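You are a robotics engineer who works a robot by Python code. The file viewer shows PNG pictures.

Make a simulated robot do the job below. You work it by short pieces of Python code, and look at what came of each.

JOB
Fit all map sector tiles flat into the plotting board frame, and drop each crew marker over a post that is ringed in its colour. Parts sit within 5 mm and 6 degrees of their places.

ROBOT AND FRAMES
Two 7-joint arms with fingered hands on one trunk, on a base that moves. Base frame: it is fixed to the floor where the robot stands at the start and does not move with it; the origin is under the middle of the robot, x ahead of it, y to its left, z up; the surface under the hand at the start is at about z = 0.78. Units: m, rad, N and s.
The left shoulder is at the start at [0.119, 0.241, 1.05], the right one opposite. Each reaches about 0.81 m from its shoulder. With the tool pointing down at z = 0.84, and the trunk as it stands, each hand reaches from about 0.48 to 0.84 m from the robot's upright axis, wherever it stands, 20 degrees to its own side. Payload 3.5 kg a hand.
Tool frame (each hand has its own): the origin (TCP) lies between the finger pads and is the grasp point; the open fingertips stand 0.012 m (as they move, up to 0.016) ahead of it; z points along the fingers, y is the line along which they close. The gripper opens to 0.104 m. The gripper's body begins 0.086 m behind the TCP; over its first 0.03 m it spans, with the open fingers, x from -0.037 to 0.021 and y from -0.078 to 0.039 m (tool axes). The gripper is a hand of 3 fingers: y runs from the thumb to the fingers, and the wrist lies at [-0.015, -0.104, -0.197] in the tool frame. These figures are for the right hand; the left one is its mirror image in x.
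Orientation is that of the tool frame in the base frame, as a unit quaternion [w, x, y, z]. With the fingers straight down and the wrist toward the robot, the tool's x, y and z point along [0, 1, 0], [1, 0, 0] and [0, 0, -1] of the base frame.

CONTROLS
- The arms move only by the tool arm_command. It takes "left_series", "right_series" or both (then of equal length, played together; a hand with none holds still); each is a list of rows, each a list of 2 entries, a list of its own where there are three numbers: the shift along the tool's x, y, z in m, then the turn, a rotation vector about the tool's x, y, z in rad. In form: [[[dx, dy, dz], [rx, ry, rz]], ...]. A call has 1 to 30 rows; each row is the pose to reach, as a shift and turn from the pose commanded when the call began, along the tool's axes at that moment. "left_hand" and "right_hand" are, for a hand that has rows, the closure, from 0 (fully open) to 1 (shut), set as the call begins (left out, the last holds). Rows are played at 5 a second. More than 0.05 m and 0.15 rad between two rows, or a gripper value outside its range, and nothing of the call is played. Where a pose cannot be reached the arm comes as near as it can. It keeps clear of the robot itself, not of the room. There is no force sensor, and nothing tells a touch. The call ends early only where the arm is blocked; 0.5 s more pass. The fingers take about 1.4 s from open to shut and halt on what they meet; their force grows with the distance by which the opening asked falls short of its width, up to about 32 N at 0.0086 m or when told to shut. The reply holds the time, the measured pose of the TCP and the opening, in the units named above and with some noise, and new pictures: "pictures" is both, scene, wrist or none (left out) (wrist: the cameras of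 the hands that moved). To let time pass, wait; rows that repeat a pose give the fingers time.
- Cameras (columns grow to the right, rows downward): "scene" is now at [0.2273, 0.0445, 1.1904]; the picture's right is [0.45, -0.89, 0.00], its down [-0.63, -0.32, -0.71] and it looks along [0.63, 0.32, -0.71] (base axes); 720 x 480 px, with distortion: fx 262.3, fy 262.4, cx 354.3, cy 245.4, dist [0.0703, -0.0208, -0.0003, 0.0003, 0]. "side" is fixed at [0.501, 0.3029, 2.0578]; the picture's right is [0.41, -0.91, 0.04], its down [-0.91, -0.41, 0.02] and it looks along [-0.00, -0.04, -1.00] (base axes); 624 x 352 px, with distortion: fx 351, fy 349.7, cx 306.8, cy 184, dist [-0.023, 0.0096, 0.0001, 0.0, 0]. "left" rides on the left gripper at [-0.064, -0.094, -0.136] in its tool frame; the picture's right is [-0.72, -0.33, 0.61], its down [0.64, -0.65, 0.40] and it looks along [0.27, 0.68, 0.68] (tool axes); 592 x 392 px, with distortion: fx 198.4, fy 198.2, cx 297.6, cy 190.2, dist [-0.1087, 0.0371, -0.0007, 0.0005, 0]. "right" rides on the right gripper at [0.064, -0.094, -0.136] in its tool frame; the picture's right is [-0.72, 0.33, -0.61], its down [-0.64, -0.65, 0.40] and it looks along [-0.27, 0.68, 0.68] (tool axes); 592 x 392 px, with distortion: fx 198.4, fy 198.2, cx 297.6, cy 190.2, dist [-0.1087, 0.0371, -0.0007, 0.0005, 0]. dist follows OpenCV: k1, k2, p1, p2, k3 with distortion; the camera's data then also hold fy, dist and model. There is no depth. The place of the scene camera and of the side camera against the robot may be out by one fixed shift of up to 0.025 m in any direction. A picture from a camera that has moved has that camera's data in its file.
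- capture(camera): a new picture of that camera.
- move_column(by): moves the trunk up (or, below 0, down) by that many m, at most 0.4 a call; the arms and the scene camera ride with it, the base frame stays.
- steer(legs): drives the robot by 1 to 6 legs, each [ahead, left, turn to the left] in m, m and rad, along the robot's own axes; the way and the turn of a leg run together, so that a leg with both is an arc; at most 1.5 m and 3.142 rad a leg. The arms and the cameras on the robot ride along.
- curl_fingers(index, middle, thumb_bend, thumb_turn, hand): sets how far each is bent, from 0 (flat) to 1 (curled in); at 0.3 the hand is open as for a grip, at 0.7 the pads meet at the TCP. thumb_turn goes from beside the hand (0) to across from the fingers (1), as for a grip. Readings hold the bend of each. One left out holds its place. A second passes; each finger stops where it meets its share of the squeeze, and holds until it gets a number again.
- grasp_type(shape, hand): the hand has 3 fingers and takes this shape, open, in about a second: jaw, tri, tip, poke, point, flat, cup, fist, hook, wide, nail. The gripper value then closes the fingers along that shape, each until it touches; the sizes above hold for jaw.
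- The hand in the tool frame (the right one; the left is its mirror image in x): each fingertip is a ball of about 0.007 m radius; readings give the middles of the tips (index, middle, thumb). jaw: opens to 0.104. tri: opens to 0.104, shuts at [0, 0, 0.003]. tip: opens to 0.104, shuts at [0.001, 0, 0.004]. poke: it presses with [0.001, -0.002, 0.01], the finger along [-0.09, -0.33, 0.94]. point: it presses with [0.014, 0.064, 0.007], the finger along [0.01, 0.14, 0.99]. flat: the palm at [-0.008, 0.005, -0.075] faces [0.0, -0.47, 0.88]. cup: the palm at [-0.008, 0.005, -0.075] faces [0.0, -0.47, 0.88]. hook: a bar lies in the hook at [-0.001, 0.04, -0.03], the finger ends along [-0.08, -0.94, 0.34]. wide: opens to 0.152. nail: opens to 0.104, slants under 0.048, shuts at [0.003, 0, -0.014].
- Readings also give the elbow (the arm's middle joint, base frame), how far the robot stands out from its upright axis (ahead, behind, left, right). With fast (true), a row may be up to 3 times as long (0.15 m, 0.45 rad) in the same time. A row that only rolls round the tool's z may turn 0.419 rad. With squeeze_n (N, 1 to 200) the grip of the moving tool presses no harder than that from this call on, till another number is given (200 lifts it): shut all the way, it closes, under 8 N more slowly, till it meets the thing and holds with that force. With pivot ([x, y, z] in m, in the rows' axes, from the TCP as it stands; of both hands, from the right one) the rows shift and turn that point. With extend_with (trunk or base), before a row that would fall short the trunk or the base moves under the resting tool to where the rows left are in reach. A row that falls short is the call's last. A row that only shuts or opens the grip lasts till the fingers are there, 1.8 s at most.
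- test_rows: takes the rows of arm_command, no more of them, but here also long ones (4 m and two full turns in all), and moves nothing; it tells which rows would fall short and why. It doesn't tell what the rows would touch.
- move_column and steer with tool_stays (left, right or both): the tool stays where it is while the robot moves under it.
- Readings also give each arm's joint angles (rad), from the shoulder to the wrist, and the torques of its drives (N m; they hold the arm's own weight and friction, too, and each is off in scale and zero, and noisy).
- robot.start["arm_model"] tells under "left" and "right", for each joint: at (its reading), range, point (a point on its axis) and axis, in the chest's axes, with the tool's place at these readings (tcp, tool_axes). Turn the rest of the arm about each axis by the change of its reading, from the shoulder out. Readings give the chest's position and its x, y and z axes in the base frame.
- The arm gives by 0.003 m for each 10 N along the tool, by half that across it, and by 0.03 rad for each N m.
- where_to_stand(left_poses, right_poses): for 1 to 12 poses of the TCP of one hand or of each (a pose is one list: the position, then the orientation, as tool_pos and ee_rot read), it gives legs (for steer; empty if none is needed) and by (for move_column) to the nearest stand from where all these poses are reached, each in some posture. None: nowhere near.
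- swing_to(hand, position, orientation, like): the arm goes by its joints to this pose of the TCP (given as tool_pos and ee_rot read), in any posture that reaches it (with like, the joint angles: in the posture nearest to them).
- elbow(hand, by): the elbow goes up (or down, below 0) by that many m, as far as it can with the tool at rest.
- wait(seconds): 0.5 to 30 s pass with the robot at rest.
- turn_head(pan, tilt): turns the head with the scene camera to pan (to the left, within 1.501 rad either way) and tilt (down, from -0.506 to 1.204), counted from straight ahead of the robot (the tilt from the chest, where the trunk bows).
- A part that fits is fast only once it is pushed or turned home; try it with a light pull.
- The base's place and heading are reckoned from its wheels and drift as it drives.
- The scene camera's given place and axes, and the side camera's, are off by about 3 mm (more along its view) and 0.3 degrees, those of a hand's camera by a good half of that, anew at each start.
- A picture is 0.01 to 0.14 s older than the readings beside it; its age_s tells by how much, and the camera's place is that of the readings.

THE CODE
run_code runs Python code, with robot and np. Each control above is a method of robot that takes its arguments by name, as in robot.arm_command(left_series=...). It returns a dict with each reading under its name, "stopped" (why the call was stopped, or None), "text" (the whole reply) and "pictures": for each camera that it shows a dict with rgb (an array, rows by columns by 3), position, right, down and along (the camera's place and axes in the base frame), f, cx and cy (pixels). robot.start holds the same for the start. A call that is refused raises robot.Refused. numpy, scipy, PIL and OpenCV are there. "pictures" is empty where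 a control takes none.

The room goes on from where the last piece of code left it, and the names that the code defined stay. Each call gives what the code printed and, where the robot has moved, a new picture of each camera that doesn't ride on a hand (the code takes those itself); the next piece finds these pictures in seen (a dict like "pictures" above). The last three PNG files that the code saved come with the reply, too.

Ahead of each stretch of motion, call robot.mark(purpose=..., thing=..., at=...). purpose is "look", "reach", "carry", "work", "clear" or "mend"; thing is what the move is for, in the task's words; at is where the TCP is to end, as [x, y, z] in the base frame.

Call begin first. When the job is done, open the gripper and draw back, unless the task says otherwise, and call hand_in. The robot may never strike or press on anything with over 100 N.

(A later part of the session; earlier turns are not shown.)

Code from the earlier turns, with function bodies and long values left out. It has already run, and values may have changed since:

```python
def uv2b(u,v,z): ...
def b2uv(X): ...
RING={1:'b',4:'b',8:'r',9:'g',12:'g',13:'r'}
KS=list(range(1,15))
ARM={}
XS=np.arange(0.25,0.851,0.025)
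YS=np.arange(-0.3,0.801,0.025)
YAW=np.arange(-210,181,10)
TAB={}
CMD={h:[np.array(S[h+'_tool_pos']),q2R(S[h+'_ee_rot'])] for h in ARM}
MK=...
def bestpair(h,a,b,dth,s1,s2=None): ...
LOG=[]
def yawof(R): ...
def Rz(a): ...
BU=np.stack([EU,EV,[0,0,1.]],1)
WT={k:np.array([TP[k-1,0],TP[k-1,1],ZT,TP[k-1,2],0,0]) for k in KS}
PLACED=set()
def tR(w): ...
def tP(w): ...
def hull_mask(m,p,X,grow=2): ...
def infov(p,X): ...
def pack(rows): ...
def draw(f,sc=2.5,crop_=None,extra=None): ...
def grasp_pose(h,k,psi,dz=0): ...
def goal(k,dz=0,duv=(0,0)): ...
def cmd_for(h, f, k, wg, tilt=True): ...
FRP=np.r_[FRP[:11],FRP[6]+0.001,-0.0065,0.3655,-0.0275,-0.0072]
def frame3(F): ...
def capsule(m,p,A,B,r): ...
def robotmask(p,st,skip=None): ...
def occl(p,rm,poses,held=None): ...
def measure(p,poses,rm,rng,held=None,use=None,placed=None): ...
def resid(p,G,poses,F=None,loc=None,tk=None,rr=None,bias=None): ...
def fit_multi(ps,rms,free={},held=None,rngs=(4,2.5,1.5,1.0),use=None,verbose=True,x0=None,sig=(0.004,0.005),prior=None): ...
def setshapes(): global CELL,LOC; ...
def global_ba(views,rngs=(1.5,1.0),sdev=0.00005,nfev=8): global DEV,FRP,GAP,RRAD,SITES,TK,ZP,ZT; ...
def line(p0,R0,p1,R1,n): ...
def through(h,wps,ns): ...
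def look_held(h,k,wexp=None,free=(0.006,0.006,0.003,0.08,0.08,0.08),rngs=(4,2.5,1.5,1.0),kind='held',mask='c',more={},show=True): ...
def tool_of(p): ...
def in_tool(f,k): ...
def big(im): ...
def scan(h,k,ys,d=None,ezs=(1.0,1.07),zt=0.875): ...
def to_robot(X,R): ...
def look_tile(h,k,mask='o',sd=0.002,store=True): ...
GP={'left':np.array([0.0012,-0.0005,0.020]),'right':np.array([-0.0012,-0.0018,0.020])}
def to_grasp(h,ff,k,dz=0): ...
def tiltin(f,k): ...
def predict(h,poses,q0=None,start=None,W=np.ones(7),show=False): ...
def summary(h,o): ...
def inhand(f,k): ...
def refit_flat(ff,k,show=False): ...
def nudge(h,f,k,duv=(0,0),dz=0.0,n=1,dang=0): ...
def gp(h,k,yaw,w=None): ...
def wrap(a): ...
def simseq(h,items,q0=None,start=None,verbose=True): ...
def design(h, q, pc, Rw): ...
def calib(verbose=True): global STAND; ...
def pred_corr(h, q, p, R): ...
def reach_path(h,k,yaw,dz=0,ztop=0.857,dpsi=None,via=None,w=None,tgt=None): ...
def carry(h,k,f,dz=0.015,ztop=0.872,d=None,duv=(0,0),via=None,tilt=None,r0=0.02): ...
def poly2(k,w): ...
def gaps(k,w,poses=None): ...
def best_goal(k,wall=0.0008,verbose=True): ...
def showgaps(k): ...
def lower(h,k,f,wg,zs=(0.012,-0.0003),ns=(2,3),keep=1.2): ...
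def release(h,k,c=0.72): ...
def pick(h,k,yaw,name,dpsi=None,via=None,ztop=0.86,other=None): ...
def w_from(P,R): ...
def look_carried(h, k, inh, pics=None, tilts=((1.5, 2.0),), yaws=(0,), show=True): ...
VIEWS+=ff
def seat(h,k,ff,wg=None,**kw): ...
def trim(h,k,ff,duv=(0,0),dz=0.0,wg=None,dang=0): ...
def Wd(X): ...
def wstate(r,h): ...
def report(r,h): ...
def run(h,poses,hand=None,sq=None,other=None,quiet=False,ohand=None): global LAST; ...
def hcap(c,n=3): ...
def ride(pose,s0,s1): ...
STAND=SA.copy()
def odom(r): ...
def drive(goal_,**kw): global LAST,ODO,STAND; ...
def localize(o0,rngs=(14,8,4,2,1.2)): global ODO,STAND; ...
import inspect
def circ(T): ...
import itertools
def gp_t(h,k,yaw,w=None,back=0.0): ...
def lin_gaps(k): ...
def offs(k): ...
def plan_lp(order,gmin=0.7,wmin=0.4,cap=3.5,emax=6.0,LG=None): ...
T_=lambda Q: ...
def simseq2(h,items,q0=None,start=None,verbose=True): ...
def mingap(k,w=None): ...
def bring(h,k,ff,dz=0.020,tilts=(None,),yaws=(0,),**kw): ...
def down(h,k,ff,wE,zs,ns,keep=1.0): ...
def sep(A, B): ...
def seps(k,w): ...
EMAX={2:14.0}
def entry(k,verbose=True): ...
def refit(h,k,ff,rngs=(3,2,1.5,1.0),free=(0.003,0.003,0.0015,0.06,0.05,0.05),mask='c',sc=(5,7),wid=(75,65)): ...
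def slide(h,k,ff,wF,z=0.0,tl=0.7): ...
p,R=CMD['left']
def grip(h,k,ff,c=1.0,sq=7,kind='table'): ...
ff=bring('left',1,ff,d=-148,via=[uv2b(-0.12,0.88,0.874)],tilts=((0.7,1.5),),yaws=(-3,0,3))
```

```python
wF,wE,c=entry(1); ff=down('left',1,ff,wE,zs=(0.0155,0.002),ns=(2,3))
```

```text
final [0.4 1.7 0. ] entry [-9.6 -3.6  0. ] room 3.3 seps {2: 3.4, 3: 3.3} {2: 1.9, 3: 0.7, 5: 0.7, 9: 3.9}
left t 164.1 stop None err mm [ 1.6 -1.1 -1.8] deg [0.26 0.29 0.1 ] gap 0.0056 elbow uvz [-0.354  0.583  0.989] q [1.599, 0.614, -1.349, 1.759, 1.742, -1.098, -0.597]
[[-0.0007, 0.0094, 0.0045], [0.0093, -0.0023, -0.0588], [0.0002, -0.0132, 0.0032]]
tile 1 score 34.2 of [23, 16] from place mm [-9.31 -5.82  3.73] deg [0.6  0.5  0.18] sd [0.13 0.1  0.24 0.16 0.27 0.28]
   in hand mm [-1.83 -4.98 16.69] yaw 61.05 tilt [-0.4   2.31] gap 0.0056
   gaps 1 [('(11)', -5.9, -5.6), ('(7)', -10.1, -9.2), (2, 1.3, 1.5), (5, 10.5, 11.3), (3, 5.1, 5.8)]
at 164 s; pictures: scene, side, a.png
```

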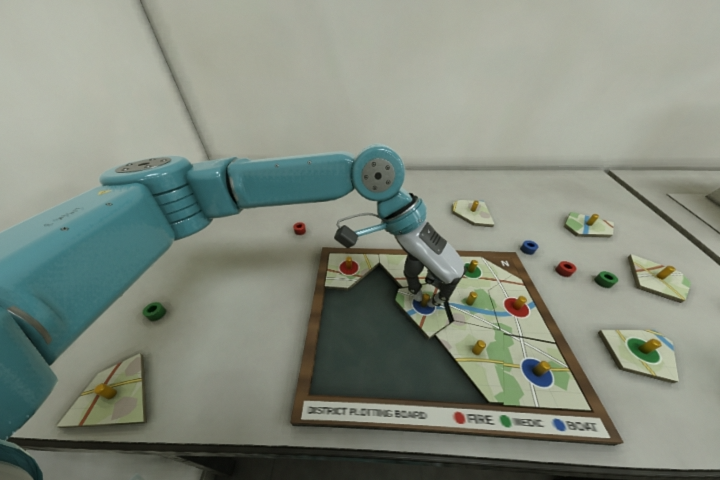

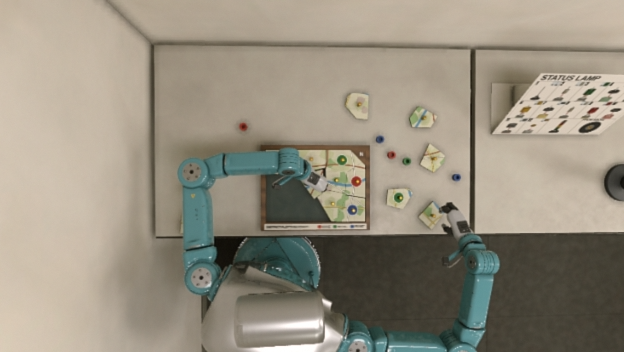

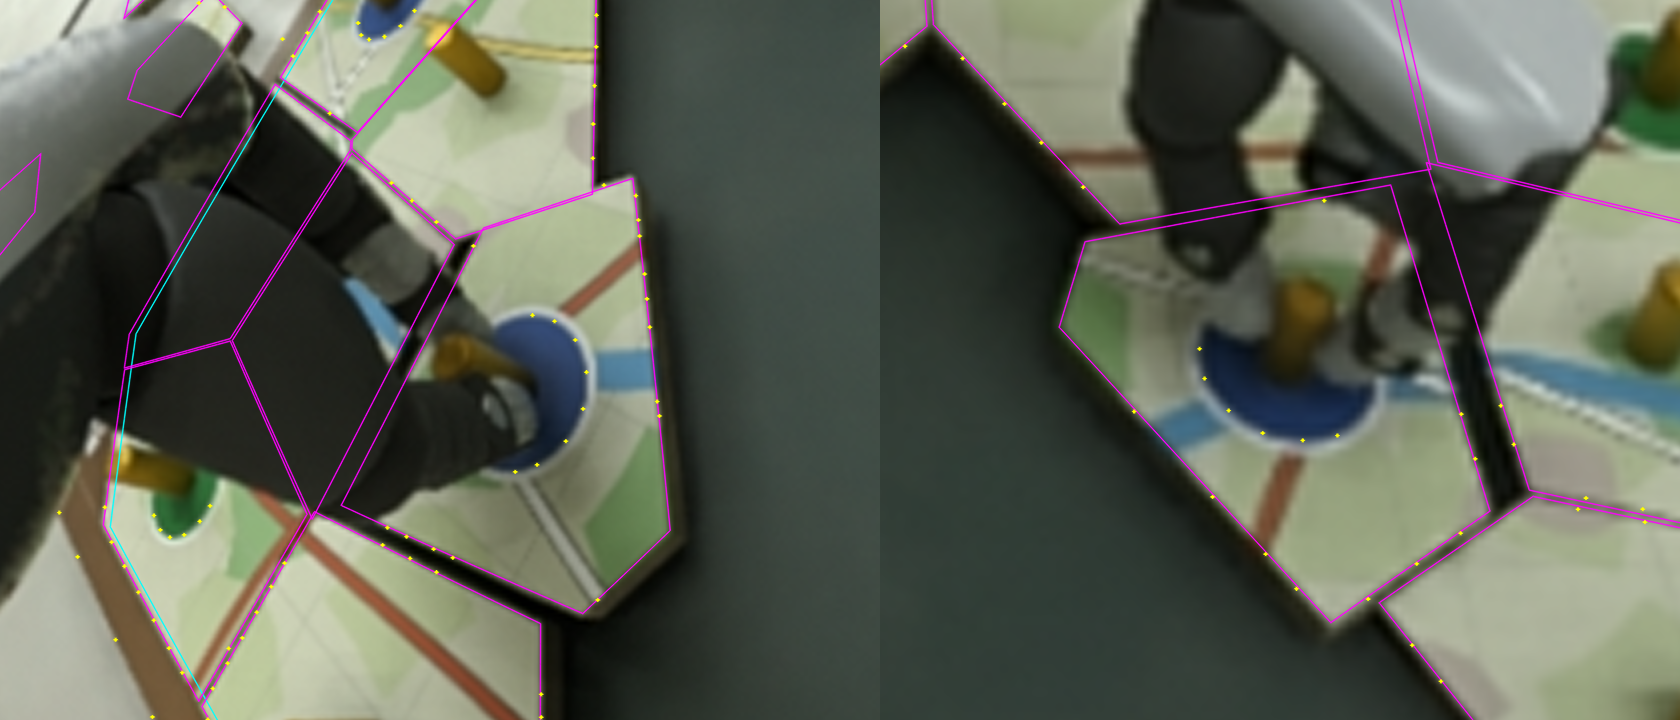

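```python
wF=goal(1,0,(0.0002,0.0012)); ff=slide('left',1,ff,wF,z=0.0009)
```

```text
left t 165.4 stop None err mm [ 1.  -1.9 -0.1] deg [-0.1  -0.16  0.14] gap 0.0056 elbow uvz [-0.341  0.581  0.985] q [1.592, 0.579, -1.344, 1.7, 1.749, -1.1, -0.637]
[[-0.0007, 0.0094, 0.0045], [0.0093, -0.0023, -0.0588], [0.0002, -0.0132, 0.0032]]
tile 1 score 37.0 of [25, 16] from place mm [1.08 0.9  0.14] deg [ 0.16 -0.31  1.79] sd [0.12 0.08 0.17 0.17 0.19 0.33]
   in hand mm [-2.06 -5.31 17.19] yaw 60.98 tilt [1.35 3.72] gap 0.0056
   gaps 1 [('(11)', 1.9, 2.0), ('(7)', 2.6, 2.8), (2, 1.1, 1.0), (5, 0.0, 0.2), (3, 1.5, 1.7)]
at 165 s; pictures: scene, side, a.png
```

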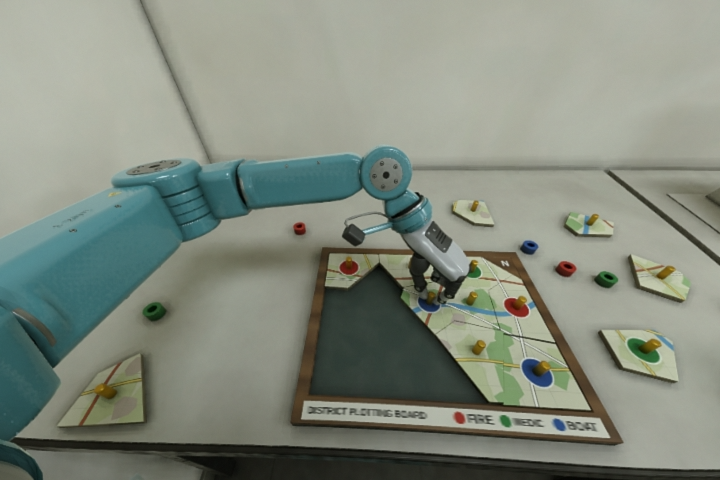

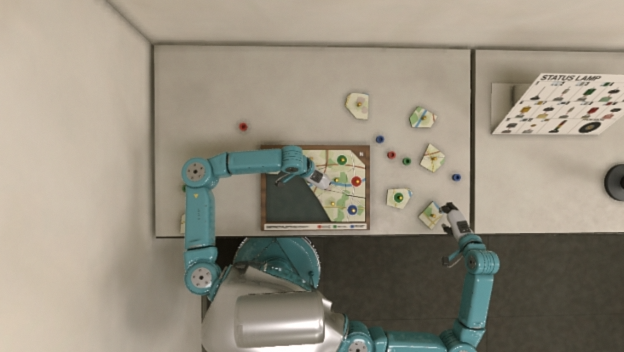

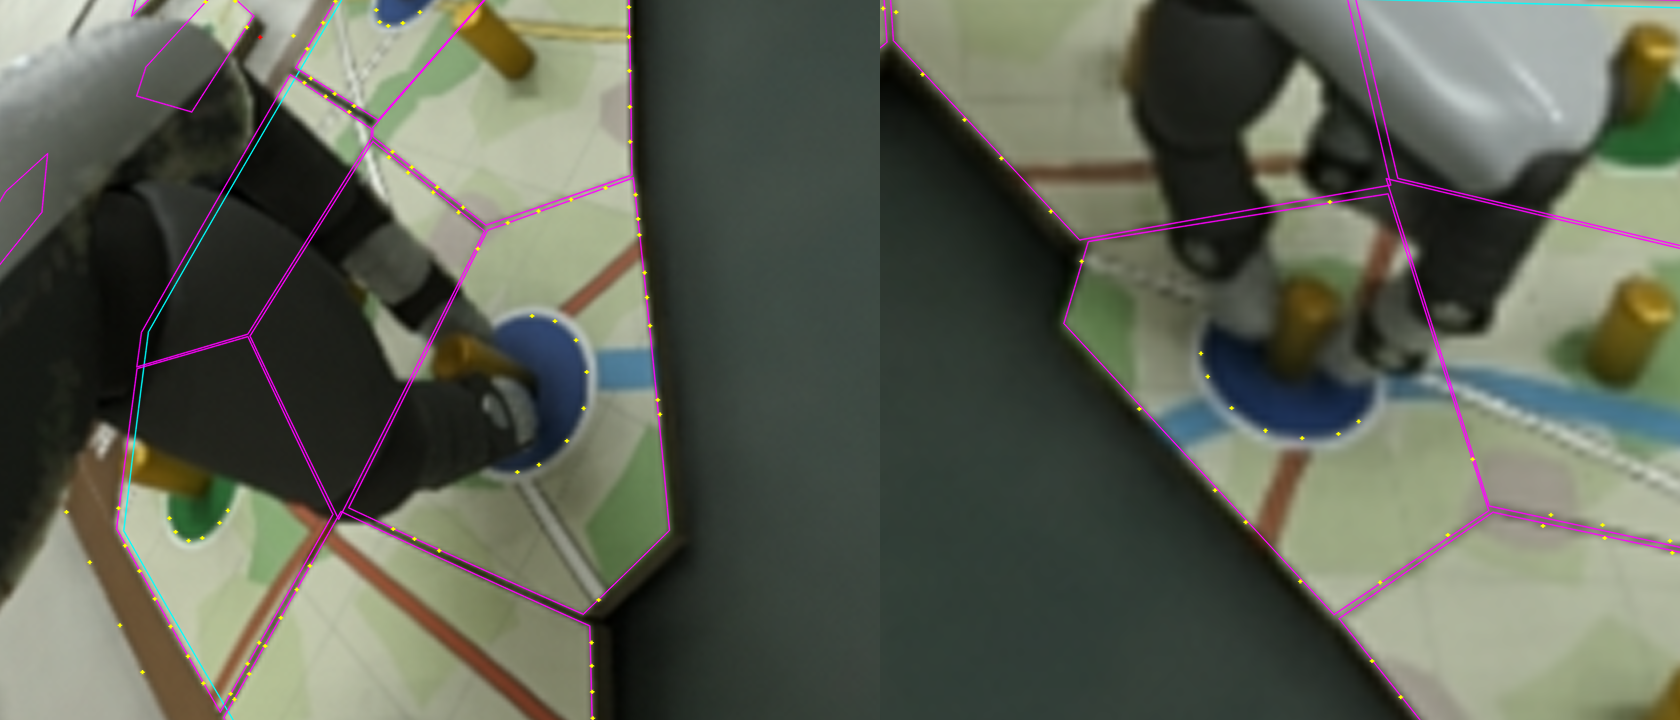

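```python
ff=release('left',1)
# pair each hand view with the command in force, and compare seen, read and commanded steps
print(VIEWS[-2]['p0']['st'].keys() if isinstance(VIEWS[-2]['p0']['st'],dict) else type(VIEWS[-2]['p0']['st']))
```

```text
left n 183 held 23 med 0.53 cam mm [-1.7 -1.8  0. ] deg [ 0.05 -0.07 -0.03]
scene n 360 held 14 med 0.56 cam mm [-5.2 -5.   1.8] deg [ 0.32 -0.15 -0.02]
tile 1 from place mm [ 1.24  1.   -0.11] deg [0.07 0.01 0.01] sd [0.12 0.07 0.15 0.12 0.06 0.06] in tool [-1.8 -5.  17.3]
   neighbour 2 seen moved [ 0.2  -0.14] -0.32
   neighbour 5 seen moved [0.16 1.19] -0.05
   neighbour 3 seen moved [-0.48  0.12] 0.02
   gaps 1 [('(11)', 2.1, 2.1), ('(7)', 2.8, 2.9), (2, 1.2, 1.2), (5, 0.1, 0.2), (3, 1.8, 1.8)]
dict_keys(['stopped', 'text', 'time_s', 'left_tool_pos', 'left_ee_rot', 'left_finger_gap', 'left_shape', 'left_bend', 'left_fingertips', 'left_joint angles', 'left_joint torques', 'left_elbow', 'right_tool_pos', 'right_ee_rot', 'right_finger_gap', 'right_shape', 'right_bend', 'right_fingertips', 'right_joint angles', 'right_joint torques', 'right_elbow', "left joints allow a turn about the tool's z of", 'trunk travel left (down, up)', 'robot x, y, heading', 'stands out', 'chest position', 'chest axes', 'head pan, tilt'])
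at 167 s; pictures: scene, side, a.png
```

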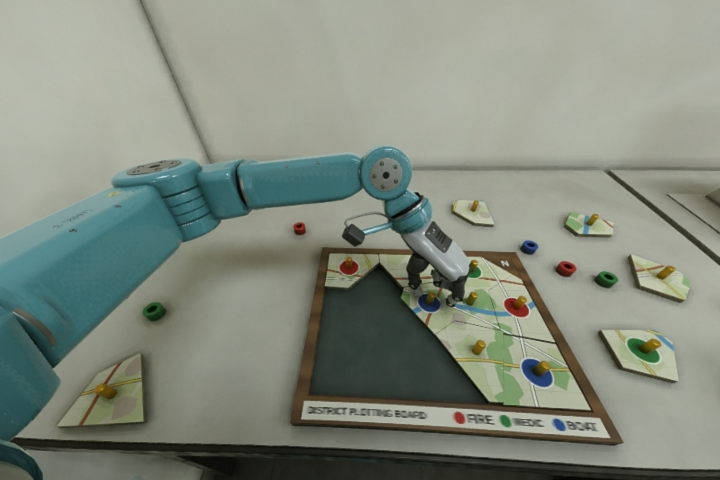

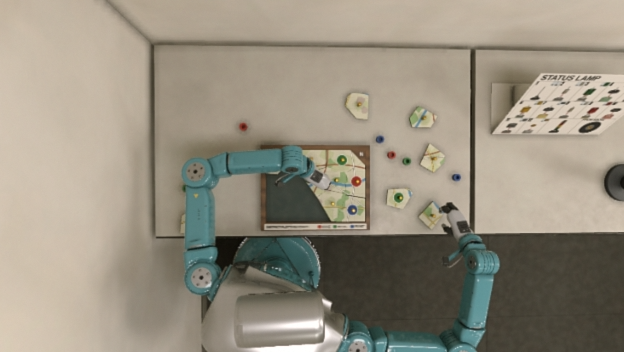

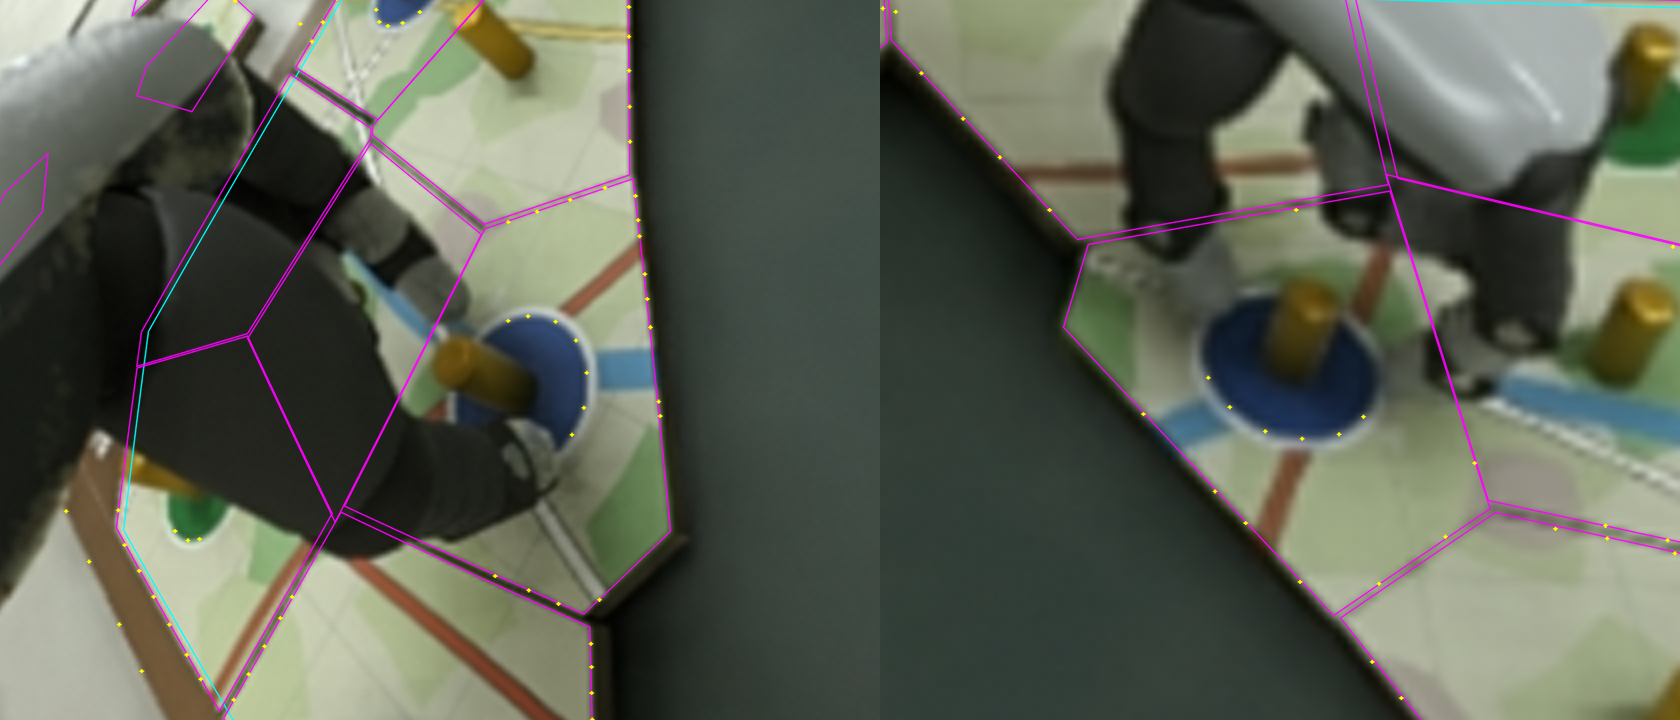

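```python
byt={r['time_s']:(h,p,r) for h,p,r in LOG}; rows=[]; seen_t=set()
for f in VIEWS:
    p=f['p0']
    if p['cam'] not in ARM or 'st' not in p: continue
    t=p['st']['time_s']
    if t not in byt or t in seen_t or byt[t][0]!=p['cam']: continue
    seen_t.add(t); h,c,r=byt[t]; pv,Rv=tool_of(f['p']); pr,Rr=tool_of(p)
    rows.append((t,h,c[0],c[1],pv,Rv,pr,Rr,np.array(r[h+'_joint angles']),np.array(r['chest position']),np.array(r['robot x, y, heading']),np.array(r[h+'_tool_pos'])))
rows.sort(key=lambda x:x[0]); np.set_printoptions(linewidth=220,suppress=True)
for a,b in zip(rows,rows[1:]):
    dc=b[2]-a[2]
    if a[1]==b[1] and np.linalg.norm(dc)<0.04:
        U=lambda x:(BU.T@x*1000).round(1)
        print(b[0],b[1][0],'cmd',U(dc),'seen-cmd',U(b[4]-a[4]-dc),'campose-cmd',U(b[6]-a[6]-dc),'read-cmd',U(b[11]-a[11]-dc),'dq',((b[8]-a[8])*1000).round().astype(int),'chest',U(b[9]-a[9]))
```

```text
15.6 r cmd [ 3.8 -0.1 -8.7] seen-cmd [0.6 1.  1.5] campose-cmd [0.6 0.6 0.9] read-cmd [1.9 2.8 1. ] dq [-35  57   3  87 -54  78 -14] chest [ 0.3  0.1 -0.2]
16.7 r cmd [-1.9 -2.6 -5. ] seen-cmd [-0.7 -1.4  1.2] campose-cmd [-0.  -0.9  2.3] read-cmd [-0.9 -1.9  2. ] dq [-10 -36  19 -79  66 -64 -70] chest [-0.2 -0.1  0.1]
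17.3 r cmd [ 4.   4.4 -2.5] seen-cmd [-0.5 -0.2  1.8] campose-cmd [-1.3  0.1  0.1] read-cmd [-2.2 -0.3  1.7] dq [  0 -13   7 -38  10 -14 -40] chest [-0.2 -0.4  0. ]
17.9 r cmd [0.9 0.3 1.6] seen-cmd [ 0.6 -0.3 -1.4] campose-cmd [ 0.  -0.9 -0.2] read-cmd [ 1.6  0.  -2.5] dq [  0   0   6  -7   6  -9 -18] chest [-0.   0.2 -0.1]
19.3 r cmd [0. 0. 0.] seen-cmd [ 1.7  0.7 -0.8] campose-cmd [ 1.3  0.5 -1.1] read-cmd [ 0.9  0.1 -0.6] dq [-2  2  0 -2  0  0 -1] chest [0.3 0.3 0. ]
28.9 l cmd [-0.  1. -2.] seen-cmd [-0.5  0.3 -0.3] campose-cmd [-1.9 -0.3 -0.2] read-cmd [ 0.3 -0.1 -0.1] dq [ 7 -7 -2 -8 -4  3 -7] chest [0.  0.1 0. ]
41.1 l cmd [  0.6  -1.8 -11.6] seen-cmd [ 0.9 -0.9  0.4] campose-cmd [-0.4  0.   0.8] read-cmd [0.7 0.1 0. ] dq [ -54   35    5   14   29  117 -157] chest [0.  0.1 0. ]
41.9 l cmd [-1.3  2.7 -3.8] seen-cmd [-0.3 -0.4  1.2] campose-cmd [-0.8 -0.1  1.6] read-cmd [-1.1  0.4  2.2] dq [-25  23   3   7 -12  53   8] chest [-0.1 -0.   0. ]
42.6 l cmd [-0.1  1.4  0.8] seen-cmd [ 0.3  0.1 -0.5] campose-cmd [ 0.7 -0.4 -0.8] read-cmd [ 1.8 -0.2 -0.8] dq [ 0 -4  2 -4 -9 -2 18] chest [ 0.1 -0.4  0.1]
44.0 l cmd [0. 0. 0.] seen-cmd [-0.5  1.2 -0.3] campose-cmd [-1.3  0.5 -0.5] read-cmd [-0.4  0.7 -0.9] dq [ 0  0  0 -1 -1  0 -4] chest [-0.1  0.4 -0.1]
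47.9 l cmd [ 3.  -3.7  0. ] seen-cmd [-0.1 -0.2 -0.2] campose-cmd [-0.4 -0.  -1.3] read-cmd [0.2 0.8 0.1] dq [ -2  -8  -2  12 -26 -10  40] chest [-0.1 -0.   0.1]
48.9 l cmd [ 1.1 -2.1 -0. ] seen-cmd [ 0.8  0.1 -1.3] campose-cmd [ 2.4 -0.4 -1.3] read-cmd [-0.5 -0.1 -0.5] dq [ -2  -4   0  -3  11   7 -22] chest [ 0.3 -0.  -0.1]
51.9 l cmd [-3.7  4.3  1.2] seen-cmd [-1.   0.2  0. ] campose-cmd [-1.2  0.4 -0.4] read-cmd [-0.4 -1.1 -1.5] dq [  0  12   6  -4  12   1 -18] chest [-0.   0.1  0. ]
52.6 l cmd [ 1.5 -2.   0.3] seen-cmd [0.6 0.2 0.5] campose-cmd [0.3 1.7 1.3] read-cmd [ 0.9 -0.2  1.1] dq [  0  -3   1  -8  23   7 -42] chest [0. 0. 0.]
54.0 l cmd [0. 0. 0.] seen-cmd [-0.1  0.1  0.2] campose-cmd [0.1 0.1 0.2] read-cmd [0.  0.  0.2] dq [2 0 0 0 0 0 2] chest [-0.  -0.1  0. ]
60.0 l cmd [-0.9  1.8  1.6] seen-cmd [0.1 1.9 0. ] campose-cmd [ 1.9  0.9 -0.2] read-cmd [ 0.6  0.1 -1. ] dq [-2 -8 11 -7  2 -6  5] chest [0. 0. 0.]
60.9 l cmd [ 0.  0. 20.] seen-cmd [-1.1  0.7  1.1] campose-cmd [-3.   1.6  1.1] read-cmd [-2.7  3.1  1.7] dq [ -4  14  76   2  31 -59  19] chest [-0.   0.1  0. ]
66.2 l cmd [  0.7  -0.1 -16.7] seen-cmd [-0.1  0.1  1. ] campose-cmd [ 1.3 -0.3 -0.2] read-cmd [ 2.2 -1.5 -0.2] dq [-28  -8   3 -16 -11  16 -25] chest [ 0.  -0.2  0. ]
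67.6 l cmd [0. 0. 0.] seen-cmd [ 0.2  0.2 -1.2] campose-cmd [-1.1  0.1 -1.2] read-cmd [-2.   0.6 -1.2] dq [-2  1  0  2 -1  2  2] chest [-0.   0.2  0. ]
73.1 l cmd [ 0.4 -1.5 -0.2] seen-cmd [-0.8  0.6 -0.3] campose-cmd [-0.5  1.3  0.4] read-cmd [-1.4 -0.5  1.2] dq [-2  4 -2  5  0  2  0] chest [0. 0. 0.]
78.0 l cmd [  1.8   0.2 -15.6] seen-cmd [ 0.4 -0.4  0.9] campose-cmd [-0.9  0.8  0.6] read-cmd [ 0.6  0.4 -1. ] dq [ 26  -9 -83  16 -61   7  56] chest [ 2.8  1.  -2.7]
78.4 l cmd [ 0.2  1.2 -0.8] seen-cmd [-0.6 -0.6 -0.4] campose-cmd [ 0.8 -0.6 -0.3] read-cmd [-2.  -1.8  0.9] dq [-4  2  0 -4 -1  5  0] chest [-0.1 -0.3  0.1]
79.8 l cmd [0. 0. 0.] seen-cmd [-0.2  0.9 -1. ] campose-cmd [-0.1  0.9 -1.5] read-cmd [ 1.9  1.8 -0.8] dq [-1 -4  0 -3 -2  0 -2] chest [-0.2  0.1  0. ]
89.1 l cmd [-1.7 -1.9  1.6] seen-cmd [ 0.3 -1.6 -1.2] campose-cmd [ 0.1 -0.1 -0.3] read-cmd [ 0.4 -1.1 -3. ] dq [-6 18  0 31 -1  4 15] chest [ 0.   0.  -0.1]
107.7 l cmd [27.  -4.9  6. ] seen-cmd [-1.1  2.3 -0.3] campose-cmd [-0.4 -0.4 -1.6] read-cmd [-0.7  0.8 -0.4] dq [  31 -267   32 -230   63 -347  304] chest [-0.3  2.1 -1. ]
111.1 l cmd [-15.9   3.4 -14.2] seen-cmd [-0.4 -1.  -2. ] campose-cmd [-0.8 -1.  -0.2] read-cmd [ 1.  -0.1 -0.8] dq [-24  40 -35  57 -31 -12  55] chest [-0.1 -0.2  0.4]
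112.6 l cmd [0. 0. 0.] seen-cmd [ 0.3 -0.2  0.1] campose-cmd [ 0.2 -0.2  0.1] read-cmd [ 0.2 -0.2  0.1] dq [ 0 -1  0 -1  0  0  0] chest [-0.1  0.   0. ]
113.8 l cmd [15.3 -4.1  0.8] seen-cmd [0.3 0.6 0.5] campose-cmd [0.9 0.6 0.2] read-cmd [-0.2 -0.8 -0.4] dq [ -2 -58   7 -72  -2 -11   7] chest [ 0.1 -0.   0. ]
114.5 l cmd [ 0.8 -0.4 -1.2] seen-cmd [-0.8 -0.7 -0.3] campose-cmd [-0.7 -1.3 -1.3] read-cmd [-0.7  0.2  1.4] dq [-3 -4 -2 -2 -5 -5 11] chest [-0.1  0.   0. ]
116.0 l cmd [0. 0. 0.] seen-cmd [ 0.1 -0.   0.1] campose-cmd [0.1 0.  0. ] read-cmd [0. 0. 0.] dq [-2 -1  0 -2  0 -2  0] chest [-0.  -0.1  0.1]
121.6 l cmd [-2.7 -0.8  3.6] seen-cmd [0.3 0.6 0.2] campose-cmd [0.2 0.7 1.1] read-cmd [-1.2 -0.3  0.7] dq [ 4 14  0 23 -2 -6 12] chest [ 0.   0.1 -0.1]
126.1 l cmd [ -0.3  -2.8 -17.4] seen-cmd [ 0.1  1.8 -0.7] campose-cmd [ 1.1  2.8 -0.6] read-cmd [-1.8  1.8 -0.8] dq [-31  12 -35  26 -65  37  -4] chest [-0.1  0.   0. ]
126.8 l cmd [ 1.9  2.  -1.2] seen-cmd [-0.  -1.3  1. ] campose-cmd [ 0.4 -3.2 -0.6] read-cmd [ 0.  -0.9  1.4] dq [  3  -2  -7  -5  -7  14 -26] chest [-0.2 -0.2  0.1]
128.4 l cmd [0. 0. 0.] seen-cmd [ 0.1  0.5 -1.3] campose-cmd [ 0.7  2.  -1.3] read-cmd [-0.4  1.7 -0.7] dq [-1  0  0 -2  0  2  0] chest [ 0.2  0.2 -0.1]
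134.8 l cmd [-0.9 -1.   0.5] seen-cmd [ 0.1  1.3 -0.9] campose-cmd [ 0.8  0.9 -0.6] read-cmd [ 0.8  0.8 -0.7] dq [ 0  0  0  2 -2  0  0] chest [0. 0. 0.]
141.1 l cmd [ -1.7  -0.8 -18.2] seen-cmd [ 1.1  1.2 -0.9] campose-cmd [ 2.1  1.3 -0.3] read-cmd [ 1.3  0.5 -0.7] dq [-48  17 -26  14 -80  47 -37] chest [-0.1 -0.   0. ]
142.1 l cmd [12.8 -2.2 -1.1] seen-cmd [-1.9  0.8  0.5] campose-cmd [-3.7  1.5  0.6] read-cmd [-1.4 -0.4 -0.3] dq [  9 -43 -14 -46   8   3   2] chest [ 0.3 -0.9  1.5]
143.0 l cmd [ 2.1 -1.4 -0.7] seen-cmd [ 0.3 -1.4 -1.5] campose-cmd [ 1.8 -1.3 -2.3] read-cmd [-0.7  0.7 -1.1] dq [ -5 -11  -2  -7  -1   4  -6] chest [ 0.2 -0.1  0. ]
144.8 l cmd [0. 0. 0.] seen-cmd [ 0.8  1.5 -0.7] campose-cmd [ 0.1  0.3 -0.1] read-cmd [ 1.1  0.9 -0.4] dq [ 0  0 -1 -1 -4  1 -3] chest [ 0.1  0.3 -0.1]
147.1 l cmd [-2.1  2.8  4.6] seen-cmd [-0.1 -0.2 -0.7] campose-cmd [ 0.3  0.6 -1.2] read-cmd [ 0.5 -0.1 -1.4] dq [  7  11   7   1  18  -1 -11] chest [0. 0. 0.]
147.7 l cmd [ 0.2 -2.2  1. ] seen-cmd [-0.1  0.2  0.9] campose-cmd [-0.   0.7  0.5] read-cmd [0.3 0.4 1.2] dq [ 2 -2  3  7 -2 -6  9] chest [0. 0. 0.]
149.8 l cmd [ 0.   0.  -1.2] seen-cmd [1.  0.  0.2] campose-cmd [0.7 0.7 0.2] read-cmd [0.6 1.4 0.6] dq [  0  -2  -2  -7   7   6 -16] chest [0. 0. 0.]
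157.5 l cmd [-2.3 -0.5  0.9] seen-cmd [-0.8  0.7 -0.8] campose-cmd [-1.1 -0.5 -1. ] read-cmd [-1.3 -1.  -1.8] dq [ 0  5  2  2  2  2 -5] chest [-0.1  0.   0. ]
164.1 l cmd [ -1.3  -4.2 -14.7] seen-cmd [ 0.6 -2.2  1.2] campose-cmd [ 3.2 -4.5  0.2] read-cmd [ 1.1 -2.4  0. ] dq [-43  12   2  17  -7  31 -30] chest [-0.2  0.1  0. ]
165.4 l cmd [ 9.5  7.  -2.8] seen-cmd [ 1.1 -0.3 -0.2] campose-cmd [-0.4  0.7  1.3] read-cmd [ 0.5 -0.9  1.7] dq [ -7 -35   5 -59   7  -2 -40] chest [ 0.1 -0.   0. ]
167.2 l cmd [0. 0. 0.] seen-cmd [-0.3 -0.  -0.1] campose-cmd [-0.  -0.1 -0.1] read-cmd [ 0.   0.  -0.1] dq [ 0  0 -2  0  0  0  0] chest [0. 0. 0.]
at 167 s; pictures: none, as the robot has not moved
```

```python
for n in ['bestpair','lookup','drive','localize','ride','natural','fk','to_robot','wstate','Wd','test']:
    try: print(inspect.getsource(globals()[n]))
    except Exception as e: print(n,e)
print(type(TAB),getattr(TAB,'shape',None),XS[[0,1,-1]],YS[[0,1,-1]],YAW[[0,1,-1]],ARM['left']['lo'],ARM['left']['hi'],ARM['right']['lo'],ARM['right']['hi'])
rest=[k for k in KS if k not in PLACED]; LG={k:lin_gaps(k) for k in rest}; out=[]
for o in itertools.permutations(rest):
    s=plan_lp(list(o),LG=LG,emax=10)
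    if s: out.append((s[0],o,s[1]))
out.sort(key=lambda x:x[0])
for f_,o,s in out[:10]+[x for x in out if x[1][:2]==(14,12)][:5]+[x for x in out if x[1][0]==14][:5]: print(round(f_,2),o,[float(round(s[k][2],1)) for k in o])
```

```text
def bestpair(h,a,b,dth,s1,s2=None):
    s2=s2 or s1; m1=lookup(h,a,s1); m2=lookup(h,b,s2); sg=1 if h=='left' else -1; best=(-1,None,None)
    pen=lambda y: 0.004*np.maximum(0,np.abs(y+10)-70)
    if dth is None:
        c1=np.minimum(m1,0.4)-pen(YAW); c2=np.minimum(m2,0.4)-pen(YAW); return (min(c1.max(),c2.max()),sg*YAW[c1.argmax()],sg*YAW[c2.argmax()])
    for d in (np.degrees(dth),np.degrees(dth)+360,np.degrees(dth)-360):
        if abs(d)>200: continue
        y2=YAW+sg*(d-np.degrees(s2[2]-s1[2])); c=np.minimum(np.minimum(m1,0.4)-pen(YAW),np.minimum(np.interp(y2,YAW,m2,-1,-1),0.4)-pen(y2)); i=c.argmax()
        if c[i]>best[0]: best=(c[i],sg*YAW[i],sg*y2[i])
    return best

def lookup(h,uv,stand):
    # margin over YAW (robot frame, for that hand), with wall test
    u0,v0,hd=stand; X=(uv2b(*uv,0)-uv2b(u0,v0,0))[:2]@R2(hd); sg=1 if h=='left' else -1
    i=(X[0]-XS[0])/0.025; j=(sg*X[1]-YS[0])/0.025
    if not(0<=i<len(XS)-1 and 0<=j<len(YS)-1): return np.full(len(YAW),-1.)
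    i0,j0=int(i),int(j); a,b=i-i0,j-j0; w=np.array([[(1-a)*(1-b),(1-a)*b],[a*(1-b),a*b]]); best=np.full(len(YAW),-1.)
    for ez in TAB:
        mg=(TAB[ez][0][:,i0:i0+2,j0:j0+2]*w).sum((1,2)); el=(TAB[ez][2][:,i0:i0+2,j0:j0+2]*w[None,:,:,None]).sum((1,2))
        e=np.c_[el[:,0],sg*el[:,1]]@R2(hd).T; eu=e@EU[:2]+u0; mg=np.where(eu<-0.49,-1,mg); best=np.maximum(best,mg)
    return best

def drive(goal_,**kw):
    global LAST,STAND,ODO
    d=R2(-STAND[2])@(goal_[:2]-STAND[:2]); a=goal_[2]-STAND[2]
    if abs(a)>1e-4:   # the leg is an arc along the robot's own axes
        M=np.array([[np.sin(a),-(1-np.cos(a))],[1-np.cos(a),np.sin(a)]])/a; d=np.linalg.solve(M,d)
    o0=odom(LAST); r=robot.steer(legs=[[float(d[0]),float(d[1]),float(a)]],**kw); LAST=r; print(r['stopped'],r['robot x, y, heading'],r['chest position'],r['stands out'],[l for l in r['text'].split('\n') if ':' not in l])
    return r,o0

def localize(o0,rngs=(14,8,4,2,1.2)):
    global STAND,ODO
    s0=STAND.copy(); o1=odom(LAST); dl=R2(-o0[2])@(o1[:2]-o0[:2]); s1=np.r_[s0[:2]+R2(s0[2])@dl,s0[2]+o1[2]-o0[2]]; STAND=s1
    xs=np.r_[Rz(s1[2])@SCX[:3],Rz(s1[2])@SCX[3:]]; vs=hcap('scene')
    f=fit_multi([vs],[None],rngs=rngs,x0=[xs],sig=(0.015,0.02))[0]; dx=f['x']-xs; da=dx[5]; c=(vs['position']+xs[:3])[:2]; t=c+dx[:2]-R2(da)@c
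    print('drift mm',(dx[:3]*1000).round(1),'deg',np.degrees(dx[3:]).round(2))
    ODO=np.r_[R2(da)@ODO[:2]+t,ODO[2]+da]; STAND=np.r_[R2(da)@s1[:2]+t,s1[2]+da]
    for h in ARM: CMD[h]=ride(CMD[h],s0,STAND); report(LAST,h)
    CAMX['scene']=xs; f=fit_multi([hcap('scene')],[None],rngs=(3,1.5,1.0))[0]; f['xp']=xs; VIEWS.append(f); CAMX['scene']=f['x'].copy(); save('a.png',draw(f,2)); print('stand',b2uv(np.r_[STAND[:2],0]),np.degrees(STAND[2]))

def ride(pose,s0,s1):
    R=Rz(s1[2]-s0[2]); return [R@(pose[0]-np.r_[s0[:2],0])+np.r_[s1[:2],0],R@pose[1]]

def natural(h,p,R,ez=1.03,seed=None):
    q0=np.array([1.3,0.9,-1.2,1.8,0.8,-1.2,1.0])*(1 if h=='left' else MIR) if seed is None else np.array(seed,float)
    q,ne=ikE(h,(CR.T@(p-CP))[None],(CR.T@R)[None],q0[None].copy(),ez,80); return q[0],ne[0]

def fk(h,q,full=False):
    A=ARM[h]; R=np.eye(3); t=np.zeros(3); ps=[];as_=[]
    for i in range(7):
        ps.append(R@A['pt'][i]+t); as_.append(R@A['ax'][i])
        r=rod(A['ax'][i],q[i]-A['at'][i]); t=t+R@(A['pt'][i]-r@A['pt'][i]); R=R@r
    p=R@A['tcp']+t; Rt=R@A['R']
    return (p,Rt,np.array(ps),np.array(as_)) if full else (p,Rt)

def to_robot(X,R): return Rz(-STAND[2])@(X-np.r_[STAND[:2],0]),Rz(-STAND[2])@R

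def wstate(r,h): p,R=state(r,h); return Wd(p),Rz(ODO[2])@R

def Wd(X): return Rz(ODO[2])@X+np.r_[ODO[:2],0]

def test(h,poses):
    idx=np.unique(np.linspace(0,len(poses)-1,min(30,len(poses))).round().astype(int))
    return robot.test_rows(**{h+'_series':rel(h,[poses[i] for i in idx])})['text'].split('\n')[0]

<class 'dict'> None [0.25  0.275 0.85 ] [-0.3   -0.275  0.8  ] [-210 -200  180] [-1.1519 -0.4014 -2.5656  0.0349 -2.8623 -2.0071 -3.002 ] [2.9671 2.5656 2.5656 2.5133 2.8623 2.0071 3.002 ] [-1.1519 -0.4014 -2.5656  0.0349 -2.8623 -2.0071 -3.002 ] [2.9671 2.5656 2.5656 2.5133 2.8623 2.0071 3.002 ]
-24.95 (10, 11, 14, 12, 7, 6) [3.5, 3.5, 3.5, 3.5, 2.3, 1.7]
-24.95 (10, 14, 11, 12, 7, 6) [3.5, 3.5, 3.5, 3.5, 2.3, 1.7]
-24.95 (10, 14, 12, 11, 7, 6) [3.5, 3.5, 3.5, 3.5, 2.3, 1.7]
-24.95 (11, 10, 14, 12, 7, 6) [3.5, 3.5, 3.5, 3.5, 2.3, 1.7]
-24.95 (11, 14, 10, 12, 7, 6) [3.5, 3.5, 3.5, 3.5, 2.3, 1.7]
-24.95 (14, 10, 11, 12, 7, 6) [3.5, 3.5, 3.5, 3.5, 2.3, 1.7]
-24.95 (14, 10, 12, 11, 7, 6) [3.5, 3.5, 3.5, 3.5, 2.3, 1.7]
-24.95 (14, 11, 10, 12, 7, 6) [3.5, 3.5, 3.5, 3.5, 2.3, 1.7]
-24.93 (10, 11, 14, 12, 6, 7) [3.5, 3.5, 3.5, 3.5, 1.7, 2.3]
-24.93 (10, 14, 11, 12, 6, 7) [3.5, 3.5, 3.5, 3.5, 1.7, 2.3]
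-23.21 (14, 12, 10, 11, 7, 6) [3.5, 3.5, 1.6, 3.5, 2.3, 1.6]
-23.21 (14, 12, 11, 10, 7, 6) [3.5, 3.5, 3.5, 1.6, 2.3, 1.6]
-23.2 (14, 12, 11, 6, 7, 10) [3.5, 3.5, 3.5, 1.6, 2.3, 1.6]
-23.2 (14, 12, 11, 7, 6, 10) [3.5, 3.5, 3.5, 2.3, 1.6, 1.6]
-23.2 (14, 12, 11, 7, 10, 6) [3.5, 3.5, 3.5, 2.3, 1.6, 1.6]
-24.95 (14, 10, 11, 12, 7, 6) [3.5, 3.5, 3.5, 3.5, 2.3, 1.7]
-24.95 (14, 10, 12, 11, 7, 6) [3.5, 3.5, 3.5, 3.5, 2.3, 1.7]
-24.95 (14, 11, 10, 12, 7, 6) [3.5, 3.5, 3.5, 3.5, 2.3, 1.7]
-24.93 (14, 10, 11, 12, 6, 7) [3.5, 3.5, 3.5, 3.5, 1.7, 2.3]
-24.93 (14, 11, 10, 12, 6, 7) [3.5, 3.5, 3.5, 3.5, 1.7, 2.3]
at 167 s; pictures: none, as the robot has not moved
```

```python
def items_at(st,tiles):
    res={}
    for k in tiles:
        c=[(bestpair(h,WT[k][:2],goal(k)[:2],wrap(FRP[2]-WT[k][3]),st),h) for h in ARM]; res[k]=max(c,key=lambda x:x[0][0])
    for col in 'rgb':
        ms=[m for m in MK if m[0]==col]; ps=[k for k in RING if RING[k]==col]; best=None
        for pp in (ps,ps[::-1]):
            cur={}
            for m,k in zip(ms,pp):
                c=[(bestpair(h,np.array(MK[m][:2]),goal(k)[:2],None,st),h) for h in ARM]; cur[m+'>'+str(k)]=max(c,key=lambda x:x[0][0])
            sc=min(v[0][0] for v in cur.values())
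            if best is None or sc>best[0]: best=(sc,cur)
        res.update(best[1])
    return res
out=[]
for u0 in np.arange(-0.1,0.31,0.04):
    for v0 in np.arange(-0.04,0.121,0.04):
        for hd in range(20,80,8):
            st=(u0,v0,np.radians(hd)); r_=items_at(st,[10,12,11,6,7]); vals=sorted(v[0][0] for v in r_.values()); out.append((vals[0],vals[1],st,r_))
out.sort(key=lambda x:-x[0]-0.2*x[1])
for a,b,st,r_ in out[:8]: print(round(a,2),round(b,2),np.round(st[:2],2),round(np.degrees(st[2])),{k:(v[1][0],float(round(v[0][0],2)),None if v[0][1] is None else int(v[0][1]),None if v[0][2] is None else int(v[0][2])) for k,v in r_.items()})
stB=(*b2uv(np.r_[STAND[:2],0]),STAND[2]); print('B',np.round(stB,3),{k:(v[1][0],float(round(v[0][0],2)),v[0][1],v[0][2]) for k,v in items_at(stB,[14,10,12,11,6,7]).items()})
```

```text
0.11 0.18 [-0.06  0.  ] 44 {10: ('r', 0.18, 80, 75), 12: ('r', 0.26, 20, 114), 11: ('r', 0.4, 20, 2), 6: ('r', 0.23, -60, 122), 7: ('r', 0.11, -30, -56), 'r1>8': ('r', 0.31, 10, 80), 'r2>13': ('r', 0.4, 50, 80), 'g1>12': ('l', 0.25, 70, -80), 'g2>9': ('r', 0.4, 50, 80), 'b1>1': ('r', 0.4, 50, 80), 'b2>4': ('r', 0.36, 0, 90)}
0.11 0.13 [0.06 0.08] 36 {10: ('l', 0.22, -70, -74), 12: ('r', 0.13, 50, 144), 11: ('r', 0.4, 70, 52), 6: ('r', 0.27, -70, 112), 7: ('r', 0.33, 30, 3), 'r1>8': ('l', 0.4, -50, -80), 'r2>13': ('r', 0.39, 80, 80), 'g1>9': ('l', 0.36, -80, -60), 'g2>12': ('r', 0.36, 80, 80), 'b1>1': ('r', 0.4, 80, 80), 'b2>4': ('r', 0.11, 50, 140)}
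0.1 0.16 [0.1  0.08] 36 {10: ('l', 0.24, -90, -94), 12: ('r', 0.1, 60, 154), 11: ('r', 0.4, 70, 52), 6: ('r', 0.19, -70, 112), 7: ('r', 0.4, 50, 23), 'r1>13': ('l', 0.4, -50, -80), 'r2>8': ('r', 0.4, 80, 80), 'g1>9': ('l', 0.4, -70, -80), 'g2>12': ('r', 0.4, 80, 80), 'b1>1': ('r', 0.4, 80, 80), 'b2>4': ('r', 0.16, 60, 140)}
0.08 0.18 [0.06 0.04] 36 {10: ('l', 0.28, -10, -14), 12: ('r', 0.18, 40, 134), 11: ('r', 0.4, 60, 42), 6: ('r', 0.08, -50, 132), 7: ('r', 0.4, 20, -6), 'r1>8': ('l', 0.4, -20, -80), 'r2>13': ('r', 0.4, 80, 80), 'g1>12': ('l', 0.36, -80, -80), 'g2>9': ('r', 0.4, 80, 80), 'b1>1': ('r', 0.4, 80, 80), 'b2>4': ('r', 0.24, 50, 120)}
0.07 0.11 [-0.1   0.04] 44 {10: ('r', 0.11, 110, 105), 12: ('r', 0.21, 30, 124), 11: ('r', 0.28, -20, -37), 6: ('r', 0.31, -80, 102), 7: ('r', 0.07, -30, -56), 'r1>8': ('r', 0.4, 50, 80), 'r2>13': ('r', 0.4, 50, 80), 'g1>9': ('r', 0.31, 50, 80), 'g2>12': ('r', 0.21, 40, 120), 'b1>1': ('r', 0.4, 50, 80), 'b2>4': ('r', 0.28, 0, 90)}
0.07 0.11 [-0.06  0.04] 44 {10: ('r', 0.07, 90, 85), 12: ('r', 0.22, 30, 124), 11: ('r', 0.33, -10, -27), 6: ('r', 0.31, -80, 102), 7: ('r', 0.11, -20, -46), 'r1>8': ('r', 0.4, 40, 80), 'r2>13': ('r', 0.4, 60, 80), 'g1>9': ('r', 0.12, 50, 80), 'g2>12': ('r', 0.24, 50, 120), 'b1>1': ('r', 0.4, 60, 80), 'b2>4': ('r', 0.21, 10, 100)}
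0.06 0.11 [0.26 0.12] 52 {10: ('l', 0.19, -80, -84), 12: ('l', 0.11, -70, 24), 11: ('r', 0.4, 80, 62), 6: ('r', 0.23, -90, 92), 7: ('r', 0.4, 70, 43), 'r1>8': ('l', 0.06, 0, -80), 'r2>13': ('r', 0.34, 80, 90), 'g1>9': ('l', 0.4, -30, -80), 'g2>12': ('r', 0.4, 80, 80), 'b1>1': ('r', 0.4, 80, 80), 'b2>4': ('r', 0.17, 80, 130)}
0.07 0.07 [0.06 0.12] 28 {10: ('l', 0.07, -100, -104), 12: ('r', 0.07, 60, 154), 11: ('r', 0.4, 80, 62), 6: ('r', 0.14, -60, 122), 7: ('r', 0.36, 40, 13), 'r1>13': ('l', 0.4, -80, -80), 'r2>8': ('r', 0.4, 80, 80), 'g1>9': ('l', 0.4, -70, -80), 'g2>12': ('r', 0.36, 80, 90), 'b1>1': ('r', 0.4, 80, 80), 'b2>4': ('r', 0.07, 70, 160)}
B [-0.149  0.079  0.   ] {14: ('r', 0.4, np.int64(30), np.float64(73.76353864062389)), 10: ('l', -1.0, None, None), 12: ('r', 0.38, np.int64(-10), np.float64(84.61587231596437)), 11: ('r', 0.23, np.int64(20), np.float64(2.3646668335823726)), 6: ('l', -1.0, None, None), 7: ('l', -1.0, None, None), 'r1>8': ('l', 0.4, np.int64(-80), np.int64(-80)), 'r2>13': ('r', 0.4, np.int64(60), np.int64(80)), 'g1>9': ('l', -1.0, np.int64(-80), np.int64(-80)), 'g2>12': ('r', 0.39, np.int64(50), np.int64(80)), 'b1>1': ('r', 0.4, np.int64(40), np.int64(80)), 'b2>4': ('r', 0.4, np.int64(10), np.int64(80))}
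at 167 s; pictures: none, as the robot has not moved
```

```python
def show(o):
    a,b,st,r_=o; print(round(a,2),round(b,2),np.round(st[:2],2),round(np.degrees(st[2])),' '.join(f"{k}:{v[1][0]} {v[0][0]:.2f} {v[0][1]}>{v[0][2] and int(v[0][2])};" for k,v in r_.items()))
outA=[];outB=[]
for u0 in np.arange(-0.1,0.31,0.02):
    for v0 in np.arange(-0.04,0.121,0.02):
        for hd in range(24,76,4):
            st=(u0,v0,np.radians(hd)); r_=items_at(st,[10,12,11,6,7])
            vals=sorted(v[0][0] for v in r_.values()); outB.append((vals[0],vals[1],st,r_))
            vals=sorted(v[0][0] for k,v in r_.items() if k!=12); outA.append((vals[0],vals[1],st,r_))
for o_ in (outA,outB):
    o_.sort(key=lambda x:-x[0]-0.2*x[1]); print('---')
    for o in o_[:6]: show(o)
```

```text
---
0.22 0.23 [0.08 0.04] 40 10:l 0.39 -70>-74; 12:r 0.15 40>134; 11:r 0.40 60>42; 6:r 0.23 -60>122; 7:r 0.40 30>3; r1>8:l 0.37 0>-80; r2>13:r 0.40 80>80; g1>12:l 0.40 -70>-80; g2>9:r 0.40 80>80; b1>1:r 0.40 80>80; b2>4:r 0.22 50>120;
0.18 0.23 [0.06 0.06] 36 10:l 0.24 -60>-64; 12:r 0.14 50>144; 11:r 0.40 70>52; 6:r 0.23 -60>122; 7:r 0.38 30>3; r1>8:l 0.40 -40>-80; r2>13:r 0.40 80>80; g1>12:l 0.32 -80>-100; g2>9:r 0.40 80>80; b1>1:r 0.40 80>80; b2>4:r 0.18 50>130;
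0.18 0.2 [0.08 0.06] 36 10:l 0.34 -90>-94; 12:r 0.14 50>144; 11:r 0.40 70>52; 6:r 0.18 -60>122; 7:r 0.40 40>13; r1>8:l 0.40 -40>-80; r2>13:r 0.40 80>80; g1>9:l 0.38 -70>-60; g2>12:r 0.40 80>80; b1>1:r 0.40 80>80; b2>4:r 0.20 60>130;
0.17 0.21 [0.1  0.06] 40 10:l 0.34 -90>-94; 12:r 0.12 50>144; 11:r 0.40 70>52; 6:r 0.21 -70>112; 7:r 0.40 30>3; r1>8:l 0.40 -20>-80; r2>13:r 0.40 80>80; g1>12:l 0.35 -70>-90; g2>9:r 0.40 80>80; b1>1:r 0.40 80>80; b2>4:r 0.17 60>130;
0.16 0.27 [0.12 0.06] 44 10:l 0.37 -80>-84; 12:r 0.10 60>154; 11:r 0.40 70>52; 6:r 0.27 -70>112; 7:r 0.40 30>3; r1>8:l 0.34 0>-80; r2>13:r 0.40 80>80; g1>12:l 0.37 -70>-80; g2>9:r 0.40 80>80; b1>1:r 0.40 80>80; b2>4:r 0.16 50>140;
0.15 0.27 [0.08 0.06] 40 10:l 0.36 -80>-84; 12:r 0.14 50>144; 11:r 0.40 60>42; 6:r 0.27 -70>112; 7:r 0.37 20>-6; r1>8:l 0.40 -30>-80; r2>13:r 0.40 80>80; g1>12:l 0.36 -80>-90; g2>9:r 0.40 80>80; b1>1:r 0.40 80>80; b2>4:r 0.15 50>140;
---
0.15 0.22 [0.08 0.04] 40 10:l 0.39 -70>-74; 12:r 0.15 40>134; 11:r 0.40 60>42; 6:r 0.23 -60>122; 7:r 0.40 30>3; r1>8:l 0.37 0>-80; r2>13:r 0.40 80>80; g1>12:l 0.40 -70>-80; g2>9:r 0.40 80>80; b1>1:r 0.40 80>80; b2>4:r 0.22 50>120;
0.15 0.18 [0. 0.] 52 10:r 0.15 80>75; 12:r 0.22 30>124; 11:r 0.40 30>12; 6:r 0.29 -80>102; 7:r 0.18 -20>-46; r1>8:r 0.27 0>80; r2>13:r 0.40 50>80; g1>12:l 0.40 -80>-80; g2>9:r 0.40 50>80; b1>1:r 0.40 50>80; b2>4:r 0.27 10>100;
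0.14 0.2 [-0.06  0.  ] 48 10:r 0.20 90>85; 12:r 0.24 20>114; 11:r 0.38 -20>-37; 6:r 0.27 -70>112; 7:r 0.14 -30>-56; r1>8:r 0.40 20>80; r2>13:r 0.40 50>80; g1>12:l 0.35 60>-80; g2>9:r 0.40 40>80; b1>1:r 0.40 50>80; b2>4:r 0.35 0>90;
0.14 0.18 [0.08 0.06] 36 10:l 0.34 -90>-94; 12:r 0.14 50>144; 11:r 0.40 70>52; 6:r 0.18 -60>122; 7:r 0.40 40>13; r1>8:l 0.40 -40>-80; r2>13:r 0.40 80>80; g1>9:l 0.38 -70>-60; g2>12:r 0.40 80>80; b1>1:r 0.40 80>80; b2>4:r 0.20 60>130;
0.14 0.18 [0.06 0.06] 36 10:l 0.24 -60>-64; 12:r 0.14 50>144; 11:r 0.40 70>52; 6:r 0.23 -60>122; 7:r 0.38 30>3; r1>8:l 0.40 -40>-80; r2>13:r 0.40 80>80; g1>12:l 0.32 -80>-100; g2>9:r 0.40 80>80; b1>1:r 0.40 80>80; b2>4:r 0.18 50>130;
0.15 0.15 [-0.02  0.  ] 48 10:r 0.15 80>75; 12:r 0.24 20>114; 11:r 0.40 30>12; 6:r 0.27 -70>112; 7:r 0.19 -20>-46; r1>8:r 0.15 0>80; r2>13:r 0.40 60>80; g1>12:l 0.40 40>-80; g2>9:r 0.40 50>80; b1>1:r 0.40 50>80; b2>4:r 0.30 10>100;
at 167 s; pictures: none, as the robot has not moved
```

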